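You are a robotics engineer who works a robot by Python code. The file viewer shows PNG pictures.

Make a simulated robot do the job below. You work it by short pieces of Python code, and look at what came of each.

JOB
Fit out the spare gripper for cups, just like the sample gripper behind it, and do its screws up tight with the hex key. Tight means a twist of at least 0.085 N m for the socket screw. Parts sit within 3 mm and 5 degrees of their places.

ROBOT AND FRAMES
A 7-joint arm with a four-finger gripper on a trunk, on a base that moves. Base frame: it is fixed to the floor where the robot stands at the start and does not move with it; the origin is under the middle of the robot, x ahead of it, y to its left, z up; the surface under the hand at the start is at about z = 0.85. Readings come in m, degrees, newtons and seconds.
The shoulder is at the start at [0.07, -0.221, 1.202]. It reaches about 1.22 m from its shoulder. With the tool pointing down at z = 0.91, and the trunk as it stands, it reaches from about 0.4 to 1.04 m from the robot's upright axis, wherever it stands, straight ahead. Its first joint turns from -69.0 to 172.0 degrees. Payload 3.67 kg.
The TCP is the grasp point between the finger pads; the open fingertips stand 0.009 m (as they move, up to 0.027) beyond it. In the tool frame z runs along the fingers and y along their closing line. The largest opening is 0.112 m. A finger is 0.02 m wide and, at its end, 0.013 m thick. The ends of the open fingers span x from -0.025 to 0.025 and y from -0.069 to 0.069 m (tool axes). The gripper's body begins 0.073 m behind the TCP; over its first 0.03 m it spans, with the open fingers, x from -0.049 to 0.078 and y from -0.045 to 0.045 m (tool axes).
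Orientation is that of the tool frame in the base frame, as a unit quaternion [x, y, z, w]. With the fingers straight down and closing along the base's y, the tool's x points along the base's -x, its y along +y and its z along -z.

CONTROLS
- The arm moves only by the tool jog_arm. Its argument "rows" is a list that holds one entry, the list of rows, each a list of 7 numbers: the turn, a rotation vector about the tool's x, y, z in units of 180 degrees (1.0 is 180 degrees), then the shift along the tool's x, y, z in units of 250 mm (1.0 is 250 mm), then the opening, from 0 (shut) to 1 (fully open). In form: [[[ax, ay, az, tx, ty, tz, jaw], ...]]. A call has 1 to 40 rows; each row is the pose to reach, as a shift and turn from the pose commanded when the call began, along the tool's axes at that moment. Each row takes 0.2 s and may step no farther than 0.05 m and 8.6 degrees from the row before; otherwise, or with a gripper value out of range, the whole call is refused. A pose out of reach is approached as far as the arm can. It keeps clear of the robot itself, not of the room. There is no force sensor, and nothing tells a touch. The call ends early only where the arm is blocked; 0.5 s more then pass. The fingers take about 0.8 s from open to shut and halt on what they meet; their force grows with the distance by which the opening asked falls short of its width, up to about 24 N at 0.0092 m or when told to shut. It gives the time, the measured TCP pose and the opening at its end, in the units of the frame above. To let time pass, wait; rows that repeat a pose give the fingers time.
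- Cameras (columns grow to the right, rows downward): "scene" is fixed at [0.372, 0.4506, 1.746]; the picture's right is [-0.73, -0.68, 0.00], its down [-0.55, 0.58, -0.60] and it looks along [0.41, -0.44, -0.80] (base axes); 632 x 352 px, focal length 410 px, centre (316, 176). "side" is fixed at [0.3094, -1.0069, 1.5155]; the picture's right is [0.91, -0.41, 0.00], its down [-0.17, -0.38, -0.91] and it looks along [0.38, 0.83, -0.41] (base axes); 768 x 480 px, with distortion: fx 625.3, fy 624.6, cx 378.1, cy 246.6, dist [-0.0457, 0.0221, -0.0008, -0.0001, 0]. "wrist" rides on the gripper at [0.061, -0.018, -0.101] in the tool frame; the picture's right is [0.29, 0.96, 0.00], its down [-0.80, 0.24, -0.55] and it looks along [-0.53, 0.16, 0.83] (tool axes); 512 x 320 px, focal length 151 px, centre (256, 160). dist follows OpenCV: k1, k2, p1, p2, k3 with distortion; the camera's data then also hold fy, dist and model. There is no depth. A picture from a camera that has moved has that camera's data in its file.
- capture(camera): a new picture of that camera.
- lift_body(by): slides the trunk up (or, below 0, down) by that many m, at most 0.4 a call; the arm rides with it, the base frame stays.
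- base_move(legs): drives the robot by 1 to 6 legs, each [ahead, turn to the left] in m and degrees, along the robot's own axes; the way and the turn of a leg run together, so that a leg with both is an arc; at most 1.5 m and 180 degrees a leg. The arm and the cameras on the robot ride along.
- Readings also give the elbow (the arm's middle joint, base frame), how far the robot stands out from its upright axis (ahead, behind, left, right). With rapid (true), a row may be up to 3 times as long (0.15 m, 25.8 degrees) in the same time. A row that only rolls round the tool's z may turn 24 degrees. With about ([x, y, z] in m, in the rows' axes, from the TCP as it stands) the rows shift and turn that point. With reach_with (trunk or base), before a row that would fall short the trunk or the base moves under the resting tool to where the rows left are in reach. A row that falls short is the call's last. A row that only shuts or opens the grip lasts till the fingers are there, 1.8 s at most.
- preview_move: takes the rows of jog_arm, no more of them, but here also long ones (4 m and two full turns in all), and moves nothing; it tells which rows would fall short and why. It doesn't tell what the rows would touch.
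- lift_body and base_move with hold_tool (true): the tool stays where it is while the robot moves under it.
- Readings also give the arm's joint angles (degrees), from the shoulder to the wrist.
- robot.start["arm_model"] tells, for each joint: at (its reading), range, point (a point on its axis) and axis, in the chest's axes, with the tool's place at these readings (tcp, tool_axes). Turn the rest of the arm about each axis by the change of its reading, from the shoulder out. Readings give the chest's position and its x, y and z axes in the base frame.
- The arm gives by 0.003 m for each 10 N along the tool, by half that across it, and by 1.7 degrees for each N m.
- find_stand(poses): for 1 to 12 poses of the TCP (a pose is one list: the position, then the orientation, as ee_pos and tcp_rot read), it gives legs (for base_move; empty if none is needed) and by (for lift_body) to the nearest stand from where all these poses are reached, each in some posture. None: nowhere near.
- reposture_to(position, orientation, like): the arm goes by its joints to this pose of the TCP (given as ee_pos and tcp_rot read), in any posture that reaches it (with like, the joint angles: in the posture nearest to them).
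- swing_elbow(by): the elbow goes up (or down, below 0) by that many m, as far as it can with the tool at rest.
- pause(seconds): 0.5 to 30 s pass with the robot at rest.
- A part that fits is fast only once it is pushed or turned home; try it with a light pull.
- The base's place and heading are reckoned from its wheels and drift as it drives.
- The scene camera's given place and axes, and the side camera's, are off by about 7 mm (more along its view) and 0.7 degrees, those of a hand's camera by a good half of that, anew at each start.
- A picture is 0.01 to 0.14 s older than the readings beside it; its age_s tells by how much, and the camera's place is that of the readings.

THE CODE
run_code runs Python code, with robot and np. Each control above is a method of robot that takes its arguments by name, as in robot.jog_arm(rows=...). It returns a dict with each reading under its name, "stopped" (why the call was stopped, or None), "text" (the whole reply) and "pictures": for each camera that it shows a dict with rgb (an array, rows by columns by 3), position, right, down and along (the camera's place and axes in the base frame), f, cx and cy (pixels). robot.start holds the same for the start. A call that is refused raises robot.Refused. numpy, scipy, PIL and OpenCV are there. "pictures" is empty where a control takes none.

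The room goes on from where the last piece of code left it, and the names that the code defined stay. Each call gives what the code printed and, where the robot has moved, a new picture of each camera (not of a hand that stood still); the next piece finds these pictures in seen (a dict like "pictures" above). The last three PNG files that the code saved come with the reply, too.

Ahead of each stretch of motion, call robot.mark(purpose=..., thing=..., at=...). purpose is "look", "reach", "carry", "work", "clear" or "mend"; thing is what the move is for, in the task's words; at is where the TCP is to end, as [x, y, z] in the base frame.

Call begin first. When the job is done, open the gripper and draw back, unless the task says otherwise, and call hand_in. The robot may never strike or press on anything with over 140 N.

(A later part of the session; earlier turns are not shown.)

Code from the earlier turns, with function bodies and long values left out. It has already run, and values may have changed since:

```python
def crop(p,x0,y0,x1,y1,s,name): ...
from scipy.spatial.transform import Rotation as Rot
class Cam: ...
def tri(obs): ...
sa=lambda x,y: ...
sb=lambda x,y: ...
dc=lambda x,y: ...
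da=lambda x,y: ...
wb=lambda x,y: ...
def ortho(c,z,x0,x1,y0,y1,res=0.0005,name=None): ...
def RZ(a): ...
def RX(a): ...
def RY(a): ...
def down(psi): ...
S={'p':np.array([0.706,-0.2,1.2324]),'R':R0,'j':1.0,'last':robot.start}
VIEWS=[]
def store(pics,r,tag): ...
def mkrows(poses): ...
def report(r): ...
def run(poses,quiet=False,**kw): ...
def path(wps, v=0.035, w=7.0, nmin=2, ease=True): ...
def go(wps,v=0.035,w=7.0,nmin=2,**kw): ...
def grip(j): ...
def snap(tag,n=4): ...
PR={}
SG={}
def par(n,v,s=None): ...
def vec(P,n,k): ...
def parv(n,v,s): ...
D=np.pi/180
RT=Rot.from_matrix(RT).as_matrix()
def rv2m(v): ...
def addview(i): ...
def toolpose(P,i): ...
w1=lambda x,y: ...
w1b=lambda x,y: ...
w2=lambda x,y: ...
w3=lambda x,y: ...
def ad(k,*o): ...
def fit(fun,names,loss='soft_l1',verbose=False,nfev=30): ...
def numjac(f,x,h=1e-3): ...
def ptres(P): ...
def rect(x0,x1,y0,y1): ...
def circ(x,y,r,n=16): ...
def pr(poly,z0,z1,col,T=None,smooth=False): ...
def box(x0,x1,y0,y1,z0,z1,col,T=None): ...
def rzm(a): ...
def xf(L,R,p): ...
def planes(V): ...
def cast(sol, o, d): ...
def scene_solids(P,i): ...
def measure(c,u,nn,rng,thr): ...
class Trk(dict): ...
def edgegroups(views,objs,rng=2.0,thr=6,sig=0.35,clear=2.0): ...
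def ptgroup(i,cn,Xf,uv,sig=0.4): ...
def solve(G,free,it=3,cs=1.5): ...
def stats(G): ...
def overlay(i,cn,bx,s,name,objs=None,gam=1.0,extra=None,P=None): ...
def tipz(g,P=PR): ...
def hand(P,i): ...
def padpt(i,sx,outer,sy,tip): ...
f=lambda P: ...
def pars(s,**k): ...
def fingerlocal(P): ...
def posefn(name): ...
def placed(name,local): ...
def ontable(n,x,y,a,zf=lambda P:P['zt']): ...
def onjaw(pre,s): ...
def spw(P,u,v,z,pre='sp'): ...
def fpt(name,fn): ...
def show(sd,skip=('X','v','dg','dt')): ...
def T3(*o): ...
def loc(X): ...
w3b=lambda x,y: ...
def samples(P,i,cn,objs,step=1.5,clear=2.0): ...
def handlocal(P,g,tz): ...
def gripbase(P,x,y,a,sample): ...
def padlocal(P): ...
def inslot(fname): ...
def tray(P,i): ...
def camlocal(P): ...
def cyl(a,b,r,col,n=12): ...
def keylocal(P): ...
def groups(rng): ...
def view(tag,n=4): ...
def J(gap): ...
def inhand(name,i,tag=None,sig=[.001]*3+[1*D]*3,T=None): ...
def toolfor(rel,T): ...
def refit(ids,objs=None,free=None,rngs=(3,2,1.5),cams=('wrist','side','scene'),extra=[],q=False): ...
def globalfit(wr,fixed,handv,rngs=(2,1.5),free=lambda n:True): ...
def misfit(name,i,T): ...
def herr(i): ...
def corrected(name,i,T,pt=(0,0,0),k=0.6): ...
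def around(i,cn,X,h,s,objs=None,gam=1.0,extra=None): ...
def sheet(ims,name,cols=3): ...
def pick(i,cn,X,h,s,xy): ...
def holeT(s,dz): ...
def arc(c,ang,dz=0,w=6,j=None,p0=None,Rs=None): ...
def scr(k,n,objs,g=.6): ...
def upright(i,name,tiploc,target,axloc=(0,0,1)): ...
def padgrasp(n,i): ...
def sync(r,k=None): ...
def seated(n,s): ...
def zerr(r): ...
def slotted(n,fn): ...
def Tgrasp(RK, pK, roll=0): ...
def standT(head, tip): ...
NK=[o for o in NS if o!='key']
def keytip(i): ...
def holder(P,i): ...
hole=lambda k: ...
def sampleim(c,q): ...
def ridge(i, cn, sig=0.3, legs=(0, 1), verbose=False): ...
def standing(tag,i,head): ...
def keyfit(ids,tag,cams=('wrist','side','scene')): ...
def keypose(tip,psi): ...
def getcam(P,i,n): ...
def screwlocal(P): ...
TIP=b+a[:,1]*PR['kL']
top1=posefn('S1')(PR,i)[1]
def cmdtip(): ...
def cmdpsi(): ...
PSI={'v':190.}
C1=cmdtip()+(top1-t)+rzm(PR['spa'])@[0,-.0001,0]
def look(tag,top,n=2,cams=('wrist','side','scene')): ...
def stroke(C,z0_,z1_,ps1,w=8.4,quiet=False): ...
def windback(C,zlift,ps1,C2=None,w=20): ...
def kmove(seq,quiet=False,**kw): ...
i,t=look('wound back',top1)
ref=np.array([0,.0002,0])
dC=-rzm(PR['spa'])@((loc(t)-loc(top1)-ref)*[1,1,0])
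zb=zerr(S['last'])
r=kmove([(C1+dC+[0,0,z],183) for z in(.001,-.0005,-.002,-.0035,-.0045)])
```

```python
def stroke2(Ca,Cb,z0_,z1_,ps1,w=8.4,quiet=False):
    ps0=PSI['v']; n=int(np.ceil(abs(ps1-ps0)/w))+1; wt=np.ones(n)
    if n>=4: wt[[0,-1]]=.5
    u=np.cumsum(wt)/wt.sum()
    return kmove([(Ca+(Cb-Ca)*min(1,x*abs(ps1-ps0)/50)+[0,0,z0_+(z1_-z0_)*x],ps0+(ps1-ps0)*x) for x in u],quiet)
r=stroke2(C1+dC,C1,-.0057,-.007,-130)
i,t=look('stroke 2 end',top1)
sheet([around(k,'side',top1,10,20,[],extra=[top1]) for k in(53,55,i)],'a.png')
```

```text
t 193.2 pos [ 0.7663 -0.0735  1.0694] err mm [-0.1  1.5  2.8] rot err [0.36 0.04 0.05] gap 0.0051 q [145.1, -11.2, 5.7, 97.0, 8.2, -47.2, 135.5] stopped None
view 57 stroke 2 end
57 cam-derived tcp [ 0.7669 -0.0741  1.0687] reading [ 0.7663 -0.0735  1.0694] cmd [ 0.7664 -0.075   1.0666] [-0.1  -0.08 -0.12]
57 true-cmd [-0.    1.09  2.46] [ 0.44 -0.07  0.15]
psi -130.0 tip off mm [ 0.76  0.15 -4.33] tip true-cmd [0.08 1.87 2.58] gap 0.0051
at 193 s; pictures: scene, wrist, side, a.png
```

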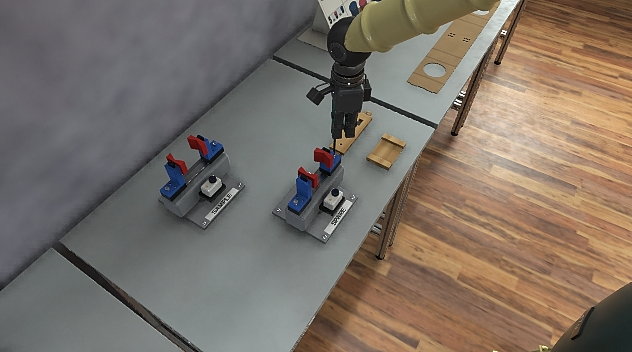

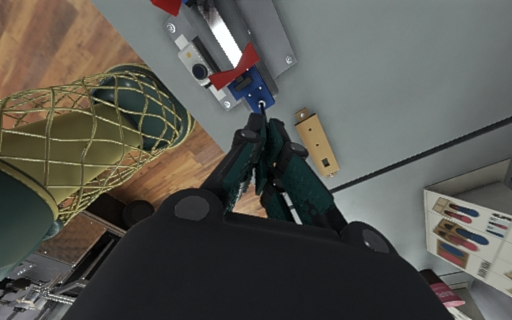

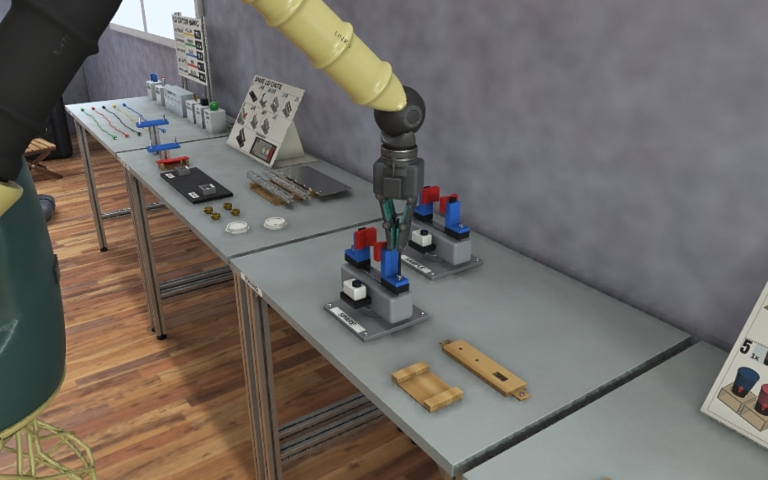

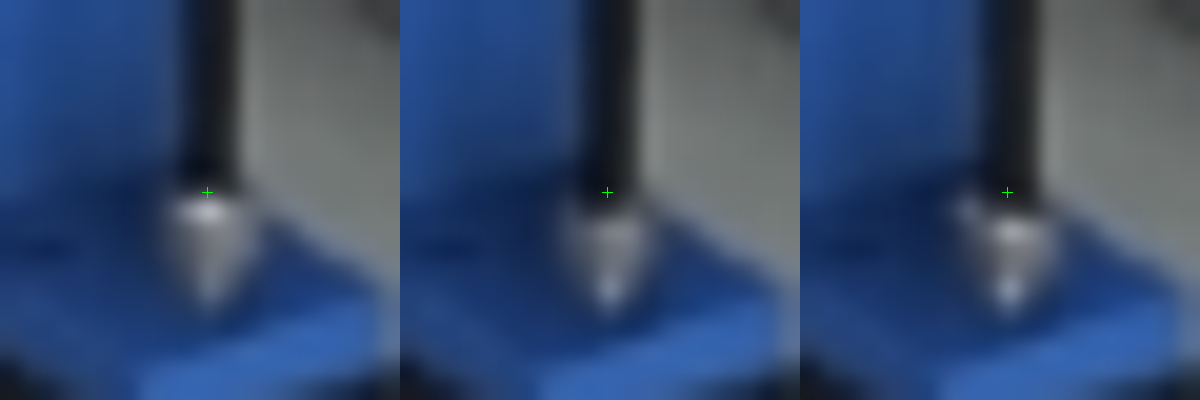

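```python
LOG=[]
def reenter(C,top,depth,ps=173,dC=np.zeros(3)):
    # depth: tip offset (negative) at the socket's bottom
    windback(C,depth+.0058,ps,C+dC)
    i,t=look('wound back',top)
    d=-rzm(PR['spa'])@((loc(t)-loc(top)-ref)*[1,1,0]); dC=dC+d; zb=zerr(S['last'])
    r=kmove([(C+dC+[0,0,depth+z],ps) for z in(.0048,.0033,.0018,.0004,-.0006)],quiet=True); e=zerr(r)-zb
    print('dC',(dC*1e3).round(2),'entry lag mm',round(e*1e3,1)); return dC,e<.0019
depth=-.0044
for k in range(2):
    dC,ok=reenter(C1,top1,depth,173,dC)
    if not ok: break
    r=stroke2(C1+dC,C1+[-.0002,0,0],depth-.0016,depth-.0024,-130)
    i,t=look('stroke end',top1); depth=min(depth-.0004,(t-top1)[2]); LOG.append(depth)
sheet([around(k,'side',top1,10,20,[],extra=[top1]) for k in(53,57,i)],'a.png')
```

```text
t 197.9 pos [ 0.7593 -0.0569  1.0761] err mm [-0.1  2.4  1.1] rot err [ 0.11 -0.12 -0.22] gap 0.0051 q [120.9, 27.8, 59.3, 97.4, -63.9, -72.9, -114.6] stopped None
view 58 wound back
58 cam-derived tcp [ 0.7596 -0.0578  1.0745] reading [ 0.7593 -0.0569  1.0761] cmd [ 0.7594 -0.0593  1.075 ] [ 0.18 -0.07 -0.03]
58 true-cmd [-0.18  0.98  0.55] [ 0.3  -0.07 -0.21]
psi 173.0 tip off mm [-0.36 -0.34  2.05] tip true-cmd [-0.06  1.43  0.57] gap 0.0051
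dC [-0.62  0.36  0.  ] entry lag mm -0.8
t 207.2 pos [ 0.7667 -0.0731  1.0678] err mm [0.5 1.9 1. ] rot err [ 0.1   0.05 -0.2 ] gap 0.0051 q [144.9, -10.6, 6.4, 97.0, 6.9, -47.1, 136.8] stopped None
view 59 stroke end
59 cam-derived tcp [ 0.7665 -0.0722  1.0676] reading [ 0.7667 -0.0731  1.0678] cmd [ 0.7662 -0.075   1.0668] [-0.06  0.05  0.  ]
59 true-cmd [0.06 1.46 1.26] [ 0.41 -0.07  0.13]
psi -130.0 tip off mm [ 0.67  0.47 -5.35] tip true-cmd [0.14 2.18 1.37] gap 0.0051
t 212.0 pos [ 0.7607 -0.059   1.0745] err mm [ 1.  -0.2  0.4] rot err [ 0.24  0.1  -0.22] gap 0.0051 q [120.4, 27.9, 59.9, 97.3, -64.3, -73.5, -114.4] stopped None
view 60 wound back
60 cam-derived tcp [ 0.7595 -0.0565  1.0749] reading [ 0.7607 -0.059   1.0745] cmd [ 0.7597 -0.0588  1.0741] [ 0.03 -0.12  0.02]
60 true-cmd [-0.2   0.76  0.55] [ 0.26  0.03 -0.27]
psi 173.0 tip off mm [-0.25 -0.06  1.07] tip true-cmd [-0.26  1.13  0.54] gap 0.0051
dC [-0.42  0.66  0.  ] entry lag mm 1.1
t 221.5 pos [ 0.7671 -0.0724  1.0671] err mm [0.9 2.6 1.2] rot err [ 0.16  0.2  -0.2 ] gap 0.0051 q [144.7, -9.8, 7.1, 96.9, 5.6, -47.1, 137.8] stopped None
view 61 stroke end
61 cam-derived tcp [ 0.7656 -0.0729  1.0664] reading [ 0.7671 -0.0724  1.0671] cmd [ 0.7662 -0.075   1.0659] [ 0.15 -0.11  0.05]
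61 true-cmd [0.22 1.5  1.36] [0.34 0.03 0.5 ]
psi -130.0 tip off mm [ 0.58  0.49 -6.23] tip true-cmd [0.05 2.18 1.44] gap 0.0051
at 221 s; pictures: scene, wrist, side, a.png
```

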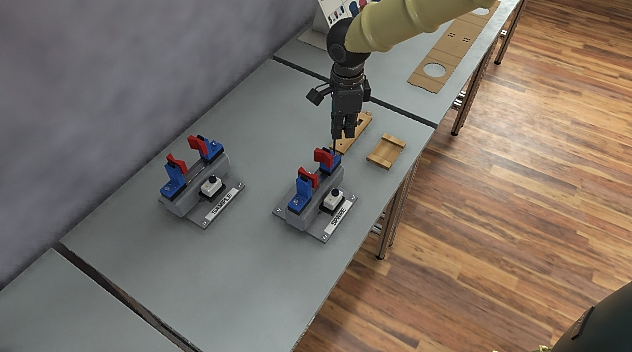

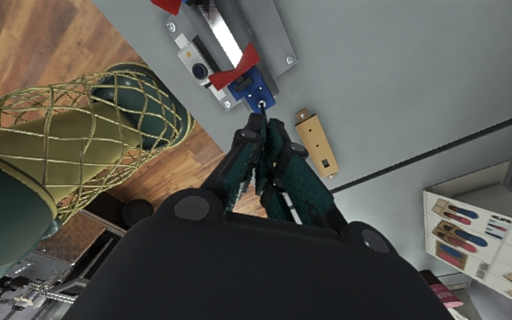

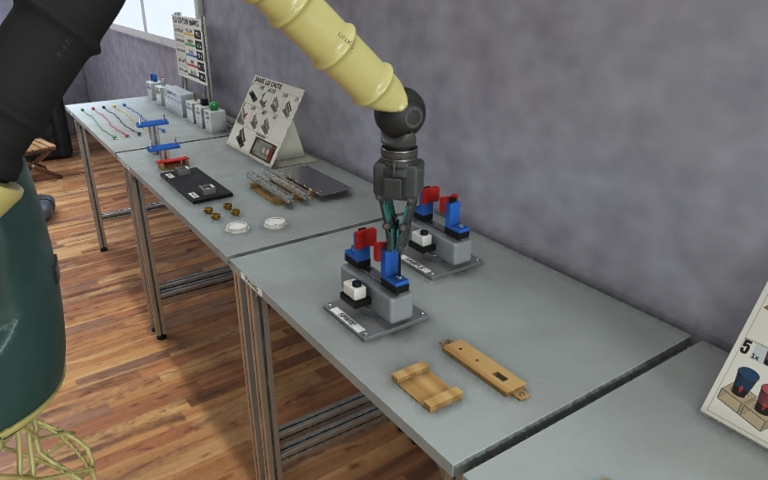

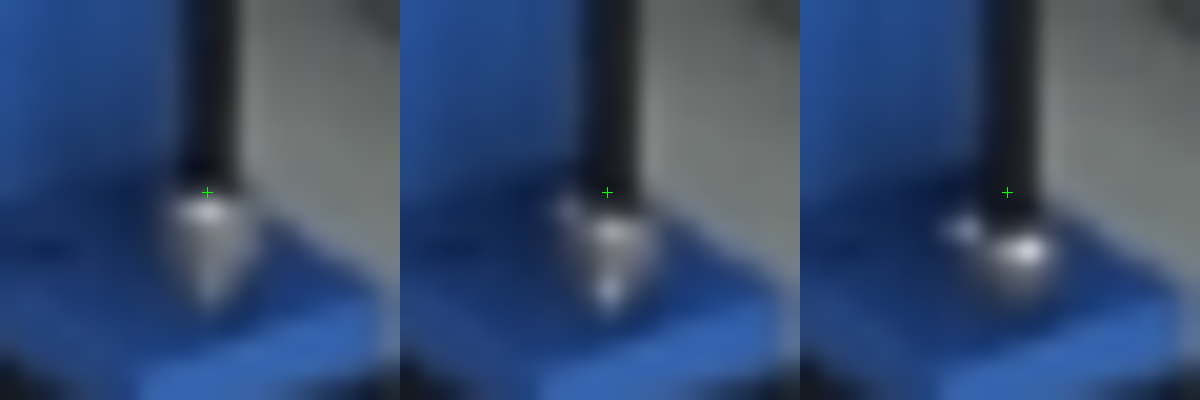

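```python
def yawlag(r):
    return np.degrees((Rot.from_quat(r['tcp_rot'])*S['R'].inv()).as_rotvec())[2]
def camlag():
    c=Cam(robot.capture(camera='wrist')['pictures']['wrist']); return np.degrees((Rot.from_matrix(c.R@RT.T)*S['R'].inv()).as_rotvec())[2]
def steps(C,z,ps1,st=24,pitch=.001,lim=.55):
    while PSI['v']>ps1+.1:
        a=min(st,PSI['v']-ps1); z-=pitch*a/360; ps0=PSI['v']; n=int(np.ceil(a/8.4))
        r=kmove([(C+[0,0,z],ps0-a*(k+1)/n) for k in range(n)],quiet=True); l1,l2=yawlag(r),camlag()
        print(f"psi {PSI['v']:.0f} lag {l1:.2f} {l2:.2f} gap {r['finger_gap']} zerr {zerr(r)*1e3:.1f} q7 {r['joint angles'][6]}")
        if r['finger_gap']>.0054 or (l1+l2)/2>lim or r['stopped']: return z,True
    return z,False
dC,ok=reenter(C1,top1,depth,173,dC)
if ok:
    Cw=C1+[-.0002,0,0]
    stroke2(C1+dC,Cw,depth-.0016,depth-.0021,14)
    z,hit=steps(Cw,depth-.0021,-130)
    i,t=look('stroke end',top1)
    sheet([around(k,'side',top1,10,20,[],extra=[top1]) for k in(57,61,i)],'a.png')
```

```text
t 226.1 pos [ 0.7593 -0.0568  1.074 ] err mm [-0.6  1.7  0.8] rot err [-0.   -0.   -0.22] gap 0.0051 q [120.1, 27.8, 60.1, 97.3, -64.7, -73.7, -114.0] stopped None
view 62 wound back
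62 cam-derived tcp [ 0.7594 -0.0582  1.0735] reading [ 0.7593 -0.0568  1.074 ] cmd [ 0.7599 -0.0585  1.0732] [ 0.02  0.04 -0.12]
62 true-cmd [-0.45  1.39  0.16] [-0.02  0.05 -0.28]
psi 173.0 tip off mm [-0.27  0.4  -0.2 ] tip true-cmd [-0.56  1.28  0.14] gap 0.0051
dC [-0.12  0.51  0.  ] entry lag mm -0.9
t 231.7 pos [ 0.7944 -0.0553  1.067 ] err mm [-0.6  2.   1.7] rot err [ 0.38 -0.3  -0.33] gap 0.0051 q [132.9, 13.6, 35.4, 92.0, -40.7, -57.7, 28.6] stopped None
psi -10 lag -0.33 -0.31 gap 0.0051 zerr 1.4 q7 48.3
psi -34 lag -0.19 -0.34 gap 0.0051 zerr 2.3 q7 67.3
psi -58 lag 0.10 -0.01 gap 0.0051 zerr 1.1 q7 86.0
psi -82 lag 0.11 0.04 gap 0.0051 zerr 0.4 q7 104.0
psi -106 lag 0.06 -0.06 gap 0.0051 zerr 1.4 q7 121.7
psi -130 lag -0.31 -0.42 gap 0.0051 zerr 1.2 q7 139.1
view 63 stroke end
63 cam-derived tcp [ 0.7653 -0.0732  1.0671] reading [ 0.7669 -0.0737  1.0661] cmd [ 0.7662 -0.075   1.0649] [ 0.12 -0.02 -0.12]
63 true-cmd [-0.08  1.21  1.63] [ 0.21 -0.2   0.63]
psi -130.0 tip off mm [ 0.56 -0.   -6.93] tip true-cmd [0.11 1.69 1.72] gap 0.0051
at 238 s; pictures: scene, wrist, side, a.png
```

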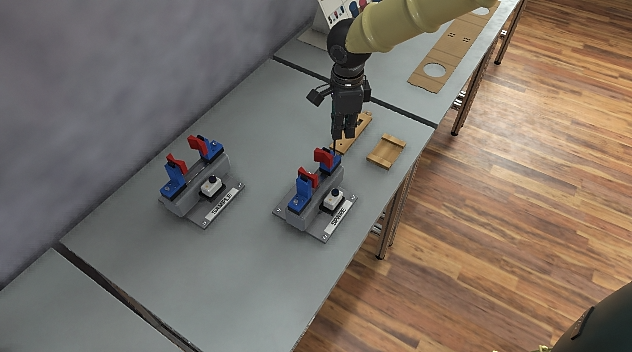

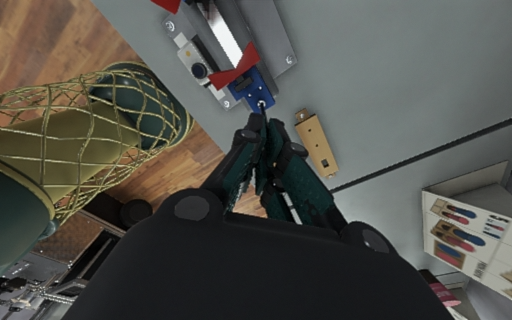

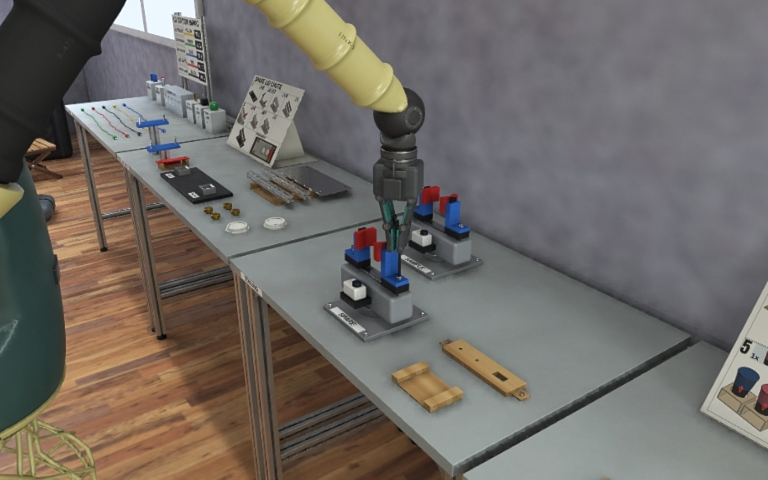

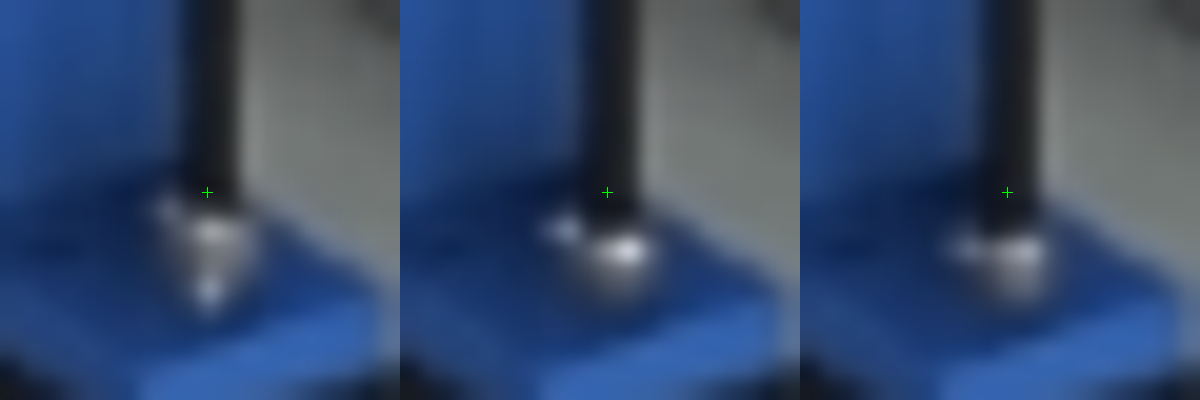

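```python
overlay(63,'wrist',(150,0,350,190),5,'a.png',gam=.8)
sa=spw(PR,0,-PR['hv'],PR['jz']+.008,'sa'); f1=holeT(-1,0)[1]
ex=lambda X:[X+[0,0,z] for z in(0,.0055)]
sheet([around(k,'side',f1,10,20,[],extra=ex(f1)) for k in(61,62,63)]+[around(k,'side',sa,10,20,[],extra=ex(sa)) for k in(61,62,63)],'b.png')
for k in(57,59,61,63):
    for objs in(['holder','spare'],['B','P2']):
        sv=dict(PR);sg=dict(SG)
        for j in range(3,6): SG[f'v{k}_{j}']=1*D
        refit([k],q=True,objs=objs,rngs=(2,1.5),cams=('wrist',));print(objs,end=' ');herr(k);PR.update(sv);SG.update(sg)
```

```text
['holder', 'spare'] 57 true-cmd [0.2  0.78 2.17] [ 0.51 -0.04  0.18]
['B', 'P2'] 57 true-cmd [0.34 1.1  2.34] [0.33 0.31 0.29]
['holder', 'spare'] 59 true-cmd [0.32 1.59 0.85] [ 0.38 -0.02  0.16]
['B', 'P2'] 59 true-cmd [0.56 1.55 0.82] [0.09 0.46 0.44]
['holder', 'spare'] 61 true-cmd [0.27 1.49 1.14] [0.35 0.03 0.57]
['B', 'P2'] 61 true-cmd [0.54 1.62 0.78] [-0.07  0.43  0.76]
['holder', 'spare'] 63 true-cmd [-0.11  1.24  1.4 ] [ 0.21 -0.22  0.73]
['B', 'P2'] 63 true-cmd [0.34 1.31 1.44] [-0.04  0.02  1.05]
at 238 s; pictures: a.png, b.png
```

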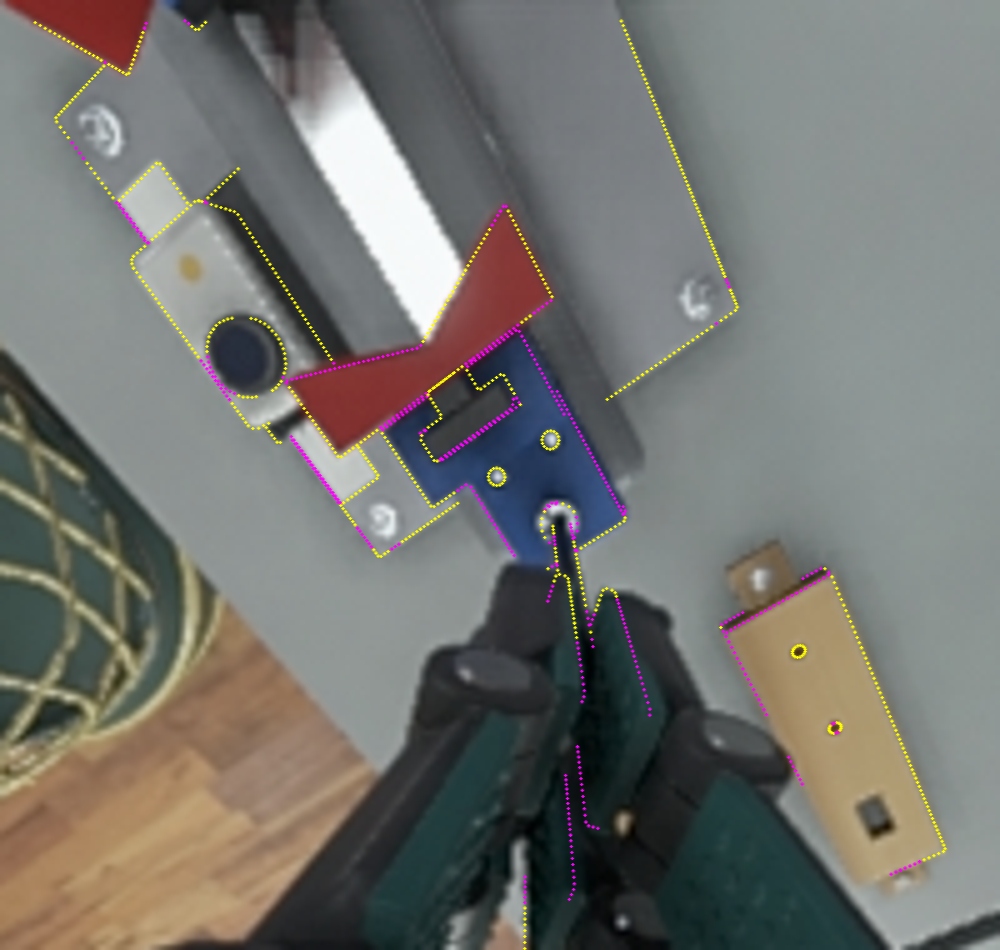

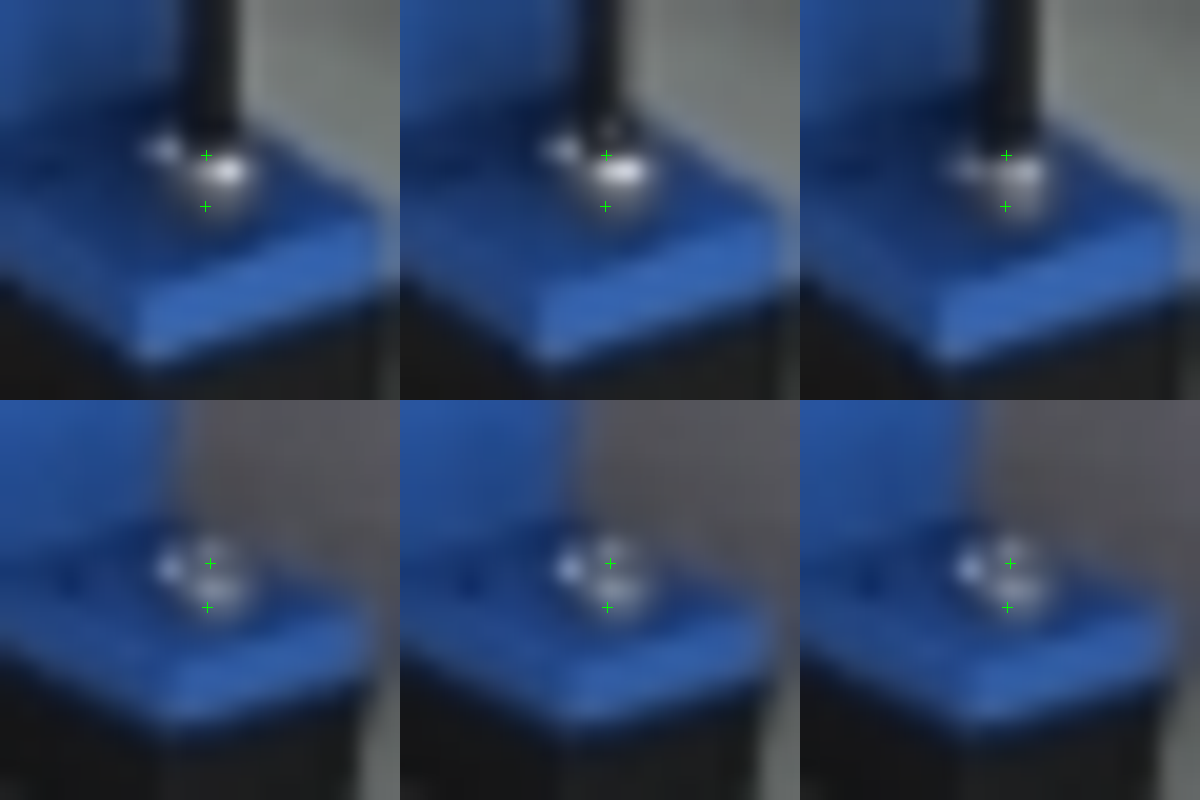

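```python
for k in(57,59,61,63): print(k,VIEWS[k]['pics']['wrist'].get('age_s'))
r=robot.pause(seconds=.5); S['last']=r; report(r)
i,t=look('after pause',top1)
```

```text
57 0.139
59 0.13
61 0.133
63 0.125
t 238.1 pos [ 0.767  -0.0741  1.0661] err mm [0.8 0.9 1.2] rot err [ 0.15 -0.06 -0.1 ] gap 0.0051 q [144.7, -9.1, 7.8, 97.1, 4.1, -46.6, 138.9] stopped None
view 64 after pause
64 cam-derived tcp [ 0.7665 -0.0741  1.0661] reading [ 0.767  -0.0741  1.0661] cmd [ 0.7662 -0.075   1.0649] [ 0.06  0.04 -0.1 ]
64 true-cmd [-0.06  1.12  1.54] [ 0.35 -0.15 -0.14]
psi -130.0 tip off mm [ 0.67 -0.02 -6.99] tip true-cmd [0.22 1.69 1.66] gap 0.0051
at 238 s; pictures: scene, wrist, side
```

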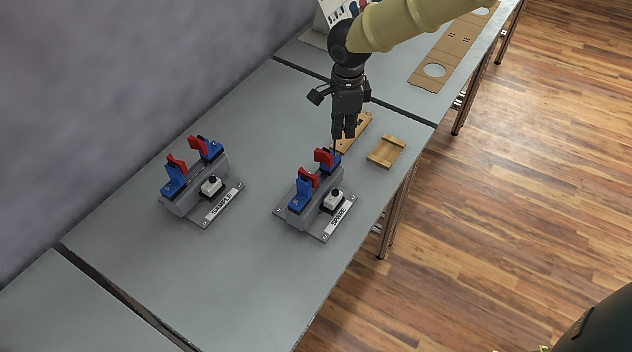

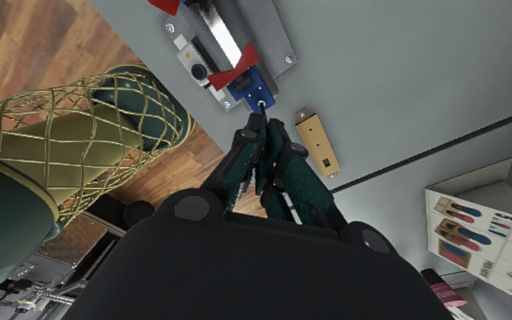

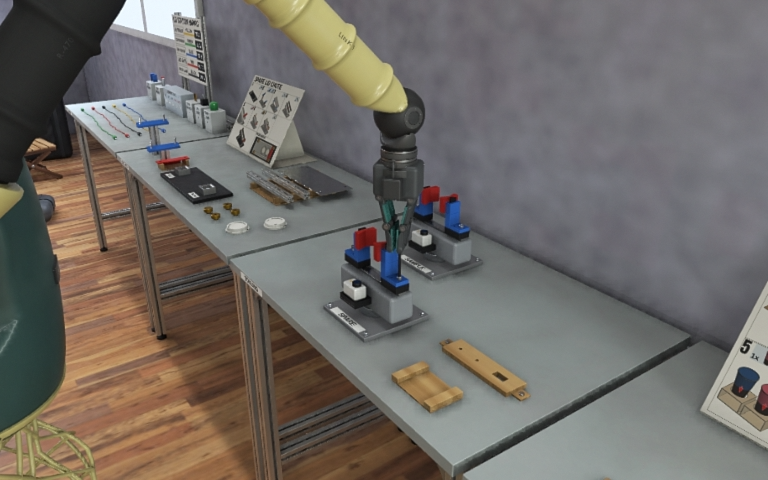

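```python
depth=-.0070
def steps(C,z,ps1,st=24,pitch=.001,lim=.4):
    while PSI['v']>ps1+.1:
        a=min(st,PSI['v']-ps1); z-=pitch*a/360; ps0=PSI['v']; n=int(np.ceil(a/8.4))
        r=kmove([(C+[0,0,z],ps0-a*(k+1)/n) for k in range(n)],quiet=True); l1,l2=yawlag(r),camlag()
        print(f"psi {PSI['v']:.0f} lag {l1:.2f} {l2:.2f} gap {r['finger_gap']} zerr {zerr(r)*1e3:.1f} q7 {r['joint angles'][6]}")
        if r['finger_gap']>.0053 or (l1+l2)/2>lim or r['stopped']: return z,True
    return z,False
dC,ok=reenter(C1,top1,depth,173,dC)
if ok:
    z,hit=steps(C1+dC*.5+[-.0001,0,0],depth-.0017,-130,st=20)
    r=robot.pause(seconds=.5); S['last']=r; report(r)
    i,t=look('stroke end',top1)
    sheet([around(k,'side',f1,10,20,[],extra=ex(f1)) for k in(61,64,i)],'a.png');crop(VIEWS[i]['pics']['wrist'],230,80,310,210,7,'b.png')
```

```text
t 242.7 pos [ 0.7587 -0.0571  1.0727] err mm [-1.5  1.5  0.3] rot err [ 0.23 -0.01 -0.11] gap 0.0051 q [119.5, 28.2, 61.0, 97.4, -65.2, -74.1, -113.9] stopped None
view 65 wound back
65 cam-derived tcp [ 0.7585 -0.0565  1.0713] reading [ 0.7587 -0.0571  1.0727] cmd [ 0.7602 -0.0586  1.0724] [-0.01 -0.05 -0.04]
65 true-cmd [-0.66  0.83 -0.04] [ 0.23  0.   -0.18]
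psi 173.0 tip off mm [-0.13  0.11 -1.16] tip true-cmd [-0.67  1.17 -0.04] gap 0.0051
dC [-0.01  0.62  0.  ] entry lag mm 0.8
psi 153 lag -0.07 -0.14 gap 0.0051 zerr 0.9 q7 -94.5
psi 133 lag 0.08 0.02 gap 0.0051 zerr 1.6 q7 -76.0
psi 113 lag 0.00 -0.13 gap 0.0051 zerr 1.8 q7 -57.2
psi 93 lag -0.25 -0.32 gap 0.0051 zerr 1.9 q7 -39.2
psi 73 lag 0.07 0.02 gap 0.0051 zerr 1.4 q7 -21.6
psi 53 lag -0.18 -0.36 gap 0.0051 zerr 2.2 q7 -3.8
psi 33 lag -0.23 -0.21 gap 0.0051 zerr 1.2 q7 13.2
psi 13 lag -0.26 -0.35 gap 0.0051 zerr 1.8 q7 30.6
psi -7 lag 0.00 -0.13 gap 0.0051 zerr 1.8 q7 46.5
psi -27 lag -0.29 -0.36 gap 0.0051 zerr 1.6 q7 62.6
psi -47 lag 0.23 0.11 gap 0.0051 zerr -0.0 q7 78.3
psi -67 lag -0.25 -0.22 gap 0.0051 zerr 0.9 q7 94.0
psi -87 lag -0.25 -0.28 gap 0.0051 zerr 2.4 q7 109.0
psi -107 lag 0.17 -0.01 gap 0.0051 zerr 2.5 q7 123.6
psi -127 lag 0.23 0.12 gap 0.0051 zerr 1.8 q7 138.4
psi -130 lag 0.16 0.12 gap 0.0051 zerr 3.3 q7 140.5
t 260.1 pos [ 0.7656 -0.0737  1.0674] err mm [-0.7  1.   3.3] rot err [ 0.2  -0.16  0.16] gap 0.0051 q [144.5, -7.8, 9.0, 97.2, 1.8, -46.3, 140.5] stopped None
view 66 stroke end
66 cam-derived tcp [ 0.7661 -0.0737  1.0655] reading [ 0.7656 -0.0737  1.0674] cmd [ 0.7663 -0.0747  1.0641] [ 0.18 -0.02 -0.12]
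66 true-cmd [-0.26  1.19  1.79] [ 0.38 -0.21  0.03]
psi -130.0 tip off mm [ 0.71  0.43 -7.53] tip true-cmd [0.09 1.83 1.93] gap 0.0051
at 260 s; pictures: scene, wrist, side, a.png, b.png
```

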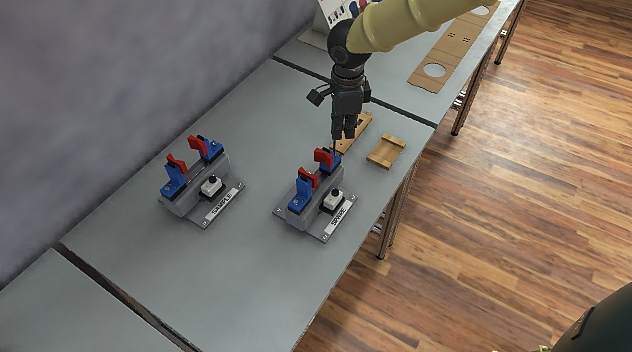

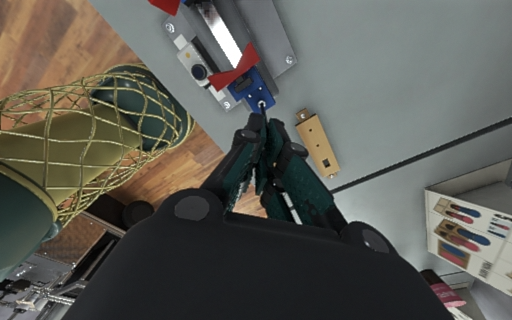

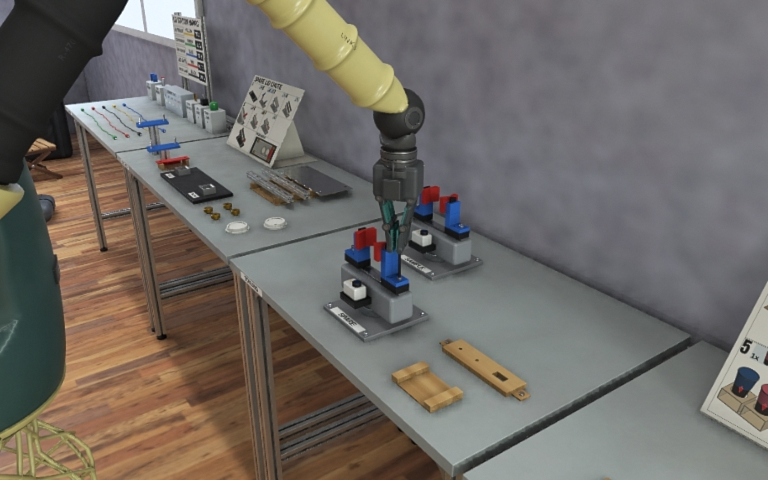

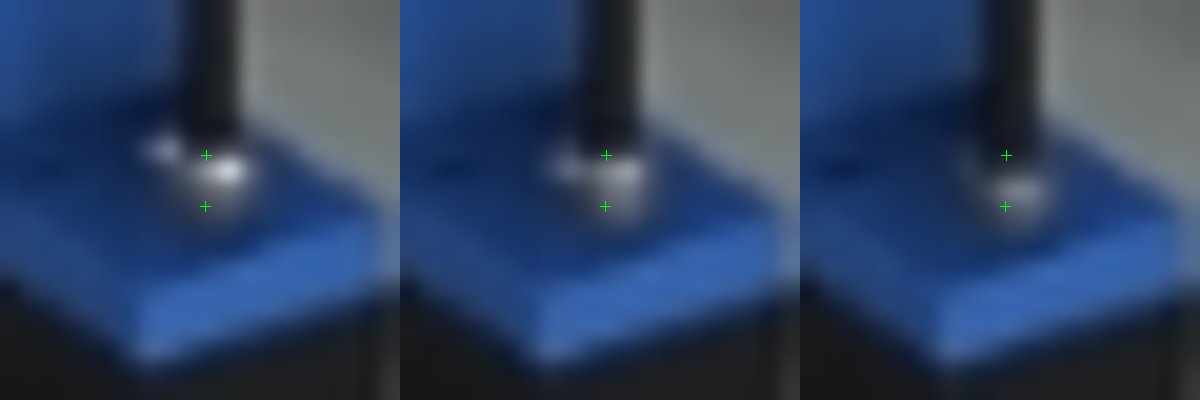

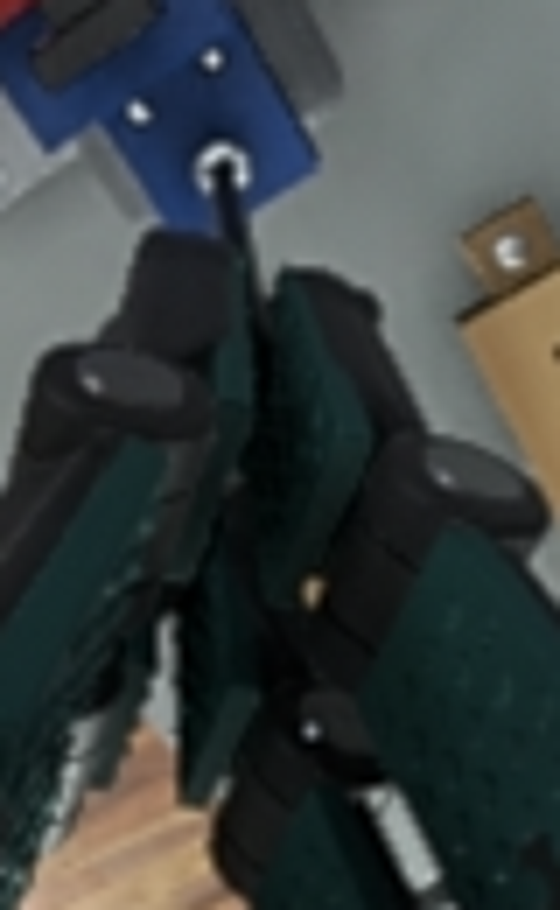

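```python
depth=-.0076
def look(tag,top,n=2,cams=('wrist','side','scene'),rest=False):
    if rest: S['last']=robot.pause(seconds=.5)
    i=view(tag,n);refit([i],q=True,objs=NK,rngs=(2.5,1.5),cams=('wrist',));herr(i)
    t,d=keytip(i);print('psi',PSI['v'],'tip off mm',((loc(t)-loc(top))*1e3).round(2),'tip true-cmd',((t-cmdtip())*1e3).round(2),'gap',VIEWS[i]['gap']); return i,t
dC2,ok=reenter(C1,top1,depth,53,dC*.5)
if ok:
    z,hit=steps(C1+dC2*.5,depth-.0017,-130,st=16,pitch=.0007)
    i,t=look('stroke end',top1,rest=True)
    sheet([around(k,'side',f1,10,20,[],extra=ex(f1)) for k in(64,66,i)],'a.png');crop(VIEWS[i]['pics']['wrist'],230,80,310,210,5,'b.png')
```

```text
t 263.6 pos [ 0.7865 -0.0447  1.0711] err mm [-2.3  2.3 -0.7] rot err [ 0.15 -0.05 -0.02] gap 0.0051 q [128.5, 18.4, 44.6, 92.4, -50.3, -63.5, -3.6] stopped None
view 67 wound back
67 cam-derived tcp [ 0.7876 -0.047   1.0709] reading [ 0.7865 -0.0447  1.0711] cmd [ 0.7888 -0.047   1.0718] [-0.08  0.03 -0.06]
67 true-cmd [-1.48  1.37 -0.46] [-0.   -0.11 -0.03]
psi 53.0 tip off mm [-0.63  0.21 -2.2 ] tip true-cmd [-1.3   1.38 -0.48] gap 0.0051
dC [0.62 0.41 0.  ] entry lag mm 1.5
psi 37 lag 0.45 0.44 gap 0.0051 zerr 1.7 q7 9.3
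view 68 stroke end
68 cam-derived tcp [ 0.7918 -0.0504  1.0653] reading [ 0.7921 -0.0483  1.0661] cmd [ 0.7926 -0.0507  1.0643] [ 0.03  0.06 -0.03]
68 true-cmd [-0.81  1.68  1.35] [-0.08  0.27  0.12]
psi 37.0 tip off mm [-0.27  0.18 -7.82] tip true-cmd [-1.25  1.52  1.43] gap 0.0051
at 266 s; pictures: scene, wrist, side, a.png, b.png
```

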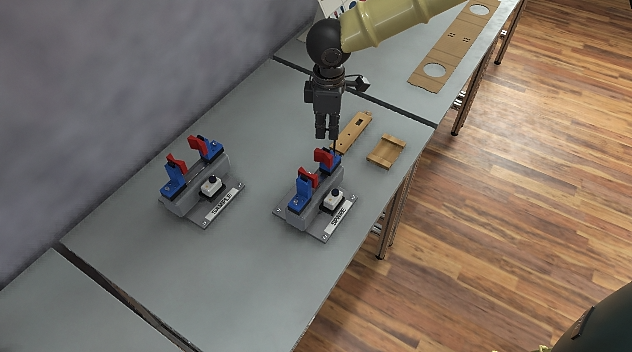

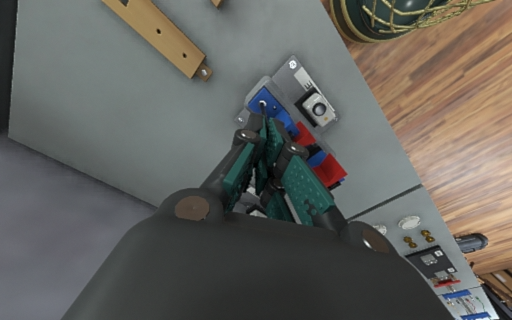

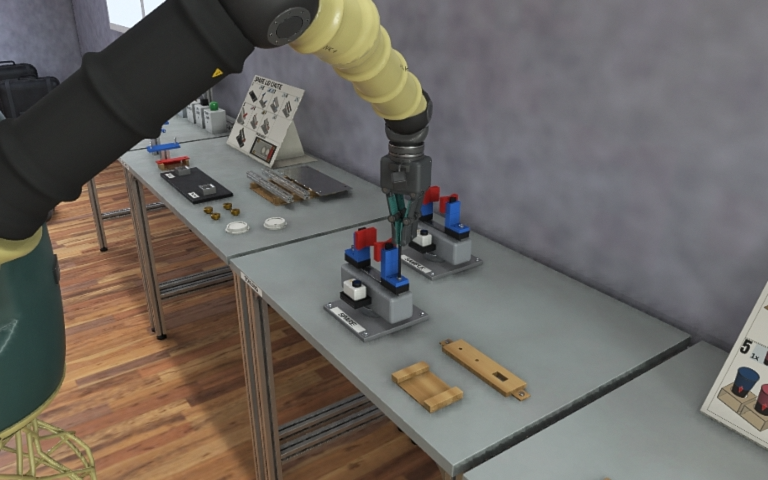

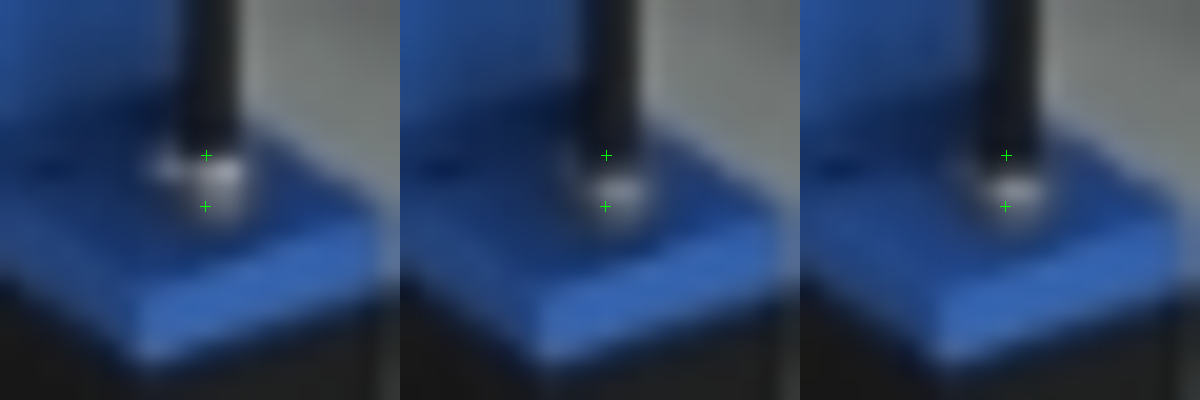

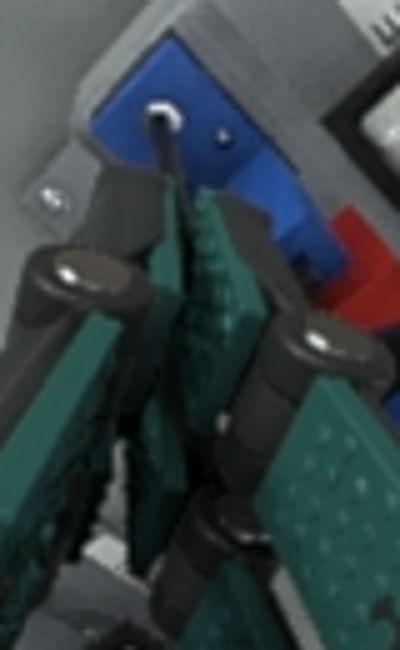

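```python
print(yawlag(S['last']))
z,hit=steps(C1+dC2*.5,z,-20,st=8,pitch=.0005,lim=.7)
i,t=look('tight?',top1,rest=True);print(yawlag(S['last']))
sheet([around(k,'side',f1,10,20,[],extra=ex(f1)) for k in(66,68,i)],'a.png');crop(VIEWS[i]['pics']['wrist'],230,80,310,210,5,'b.png')
```

```text
0.0873385568726247
psi 29 lag 0.32 0.24 gap 0.0051 zerr 0.6 q7 16.1
psi 21 lag 0.32 0.42 gap 0.0051 zerr 1.0 q7 23.4
psi 13 lag -0.03 0.02 gap 0.0051 zerr 1.0 q7 30.1
psi 5 lag 0.16 0.10 gap 0.0051 zerr 1.5 q7 36.7
psi -3 lag 0.36 0.31 gap 0.0051 zerr 0.9 q7 43.2
psi -11 lag 0.45 0.33 gap 0.0051 zerr 2.1 q7 50.0
psi -19 lag 0.24 0.14 gap 0.0051 zerr 2.0 q7 56.1
psi -20 lag 0.42 0.39 gap 0.0051 zerr 2.0 q7 56.7
view 69 tight?
69 cam-derived tcp [ 0.7942 -0.0665  1.0647] reading [ 0.7942 -0.0657  1.0662] cmd [ 0.7949 -0.0675  1.0642] [ 0.03 -0.02  0.02]
69 true-cmd [-0.59  1.65  1.07] [0.13 0.24 0.22]
psi -20.0 tip off mm [ 0.    0.43 -8.17] tip true-cmd [-1.02  1.81  1.16] gap 0.0051
0.1898410273309082
at 272 s; pictures: scene, wrist, side, a.png, b.png
```

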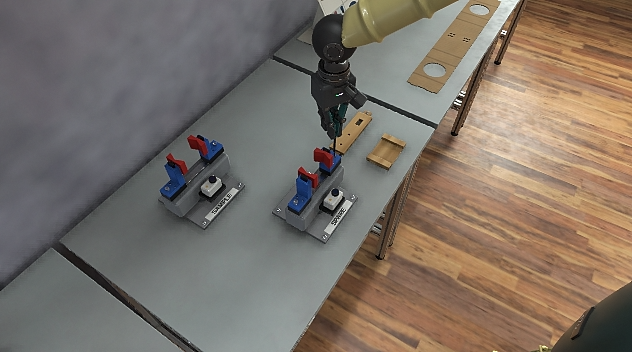

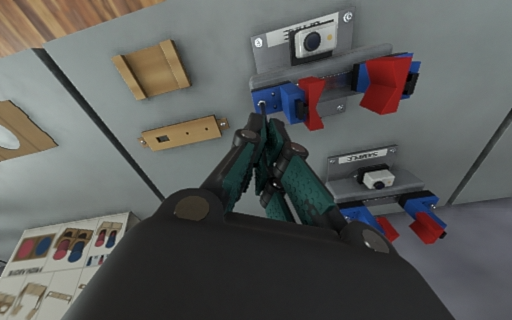

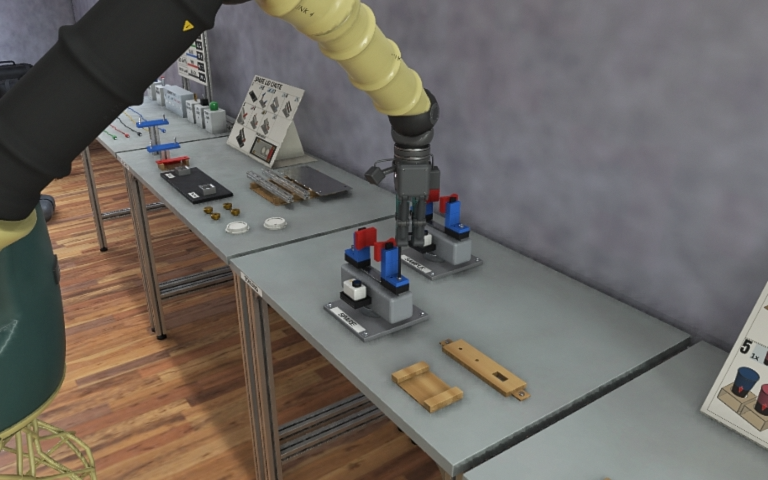

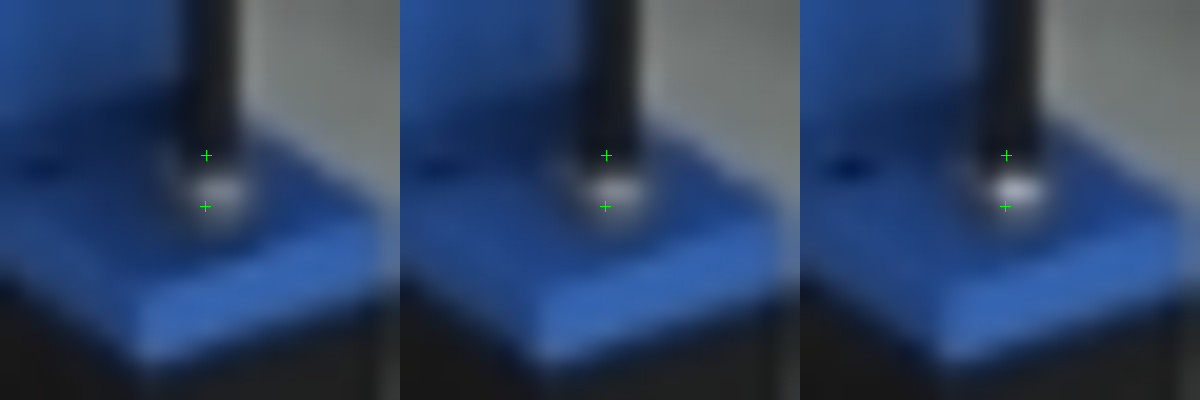

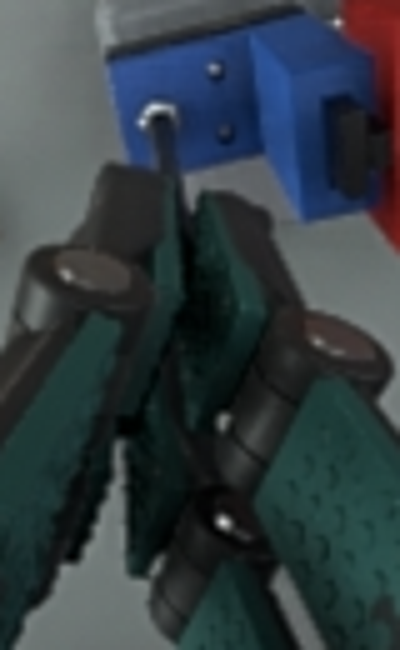

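```python
JAW={'v':0.}
def kmove(seq,quiet=False,**kw):
    rows=[];t0=cmdtip();R0_=S['R'];ps0=PSI['v']
    for tip,psi in seq:
        rows.append([0.,0.,float(-(psi-ps0)/180),*[float(x) for x in R0_.inv().apply(np.array(tip)-t0)/.25],JAW['v']])
    r=robot.jog_arm(rows=[rows],about=[float(x) for x in TIP],**kw)
    tip,psi=seq[-1]; S['R']=R0_*Rot.from_euler('z',-(psi-ps0),degrees=True); S['p']=np.array(tip)-S['R'].apply(TIP); S['last']=r; PSI['v']=psi; S['j']=JAW['v']
    if r['stopped'] or 'out of reach' in r['text']: print(r['text'])
    if not quiet: report(r)
    return r
Cc=cmdtip()+[0,0,.0009]
kmove([(Cc,PSI['v'])],quiet=True)
JAW['v']=.0015/.112
r=kmove([(Cc,PSI['v'])]*3)
g0=r['finger_gap']
def gauge(Cc,ps1,g0,st=8):
    while PSI['v']>ps1+.1:
        r=kmove([(Cc,PSI['v']-st)],quiet=True); print(f"psi {PSI['v']:.0f} lag {yawlag(r):.2f} gap {r['finger_gap']} zerr {zerr(r)*1e3:.1f}")
        if r['finger_gap']>g0+.0006 or r['stopped']: return True
    return False
hit=gauge(Cc,-68,g0)
i,t=look('gauge',top1,rest=True);print(yawlag(S['last']))
sheet([around(k,'side',f1,10,20,[],extra=ex(f1)) for k in(66,69,i)],'a.png');crop(VIEWS[i]['pics']['wrist'],230,80,310,210,5,'b.png')
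```

```text
t 272.7 pos [ 0.7942 -0.0657  1.0662] err mm [-0.7  1.8  1.1] rot err [0.17 0.32 0.08] gap 0.0051 q [135.2, 10.6, 30.0, 92.0, -34.1, -55.4, 56.9] stopped None
psi -28 lag 0.71 gap 0.0051 zerr 1.0
psi -36 lag 0.62 gap 0.0051 zerr 0.8
psi -44 lag 0.31 gap 0.0051 zerr 0.3
psi -52 lag 0.56 gap 0.0051 zerr 1.2
psi -60 lag 0.10 gap 0.0051 zerr 0.5
psi -68 lag 0.02 gap 0.0051 zerr 0.6
view 70 gauge
70 cam-derived tcp [ 0.7844 -0.0752  1.0653] reading [ 0.7837 -0.0765  1.0657] cmd [ 0.7848 -0.0778  1.0651] [ 0.09  0.05 -0.05]
70 true-cmd [-1.45  1.57  0.13] [ 0.01 -0.15  0.02]
psi -68.0 tip off mm [-0.21  0.23 -8.31] tip true-cmd [-1.2   1.58  0.11] gap 0.0051
0.015920570403234108
at 277 s; pictures: scene, wrist, side, a.png, b.png
```

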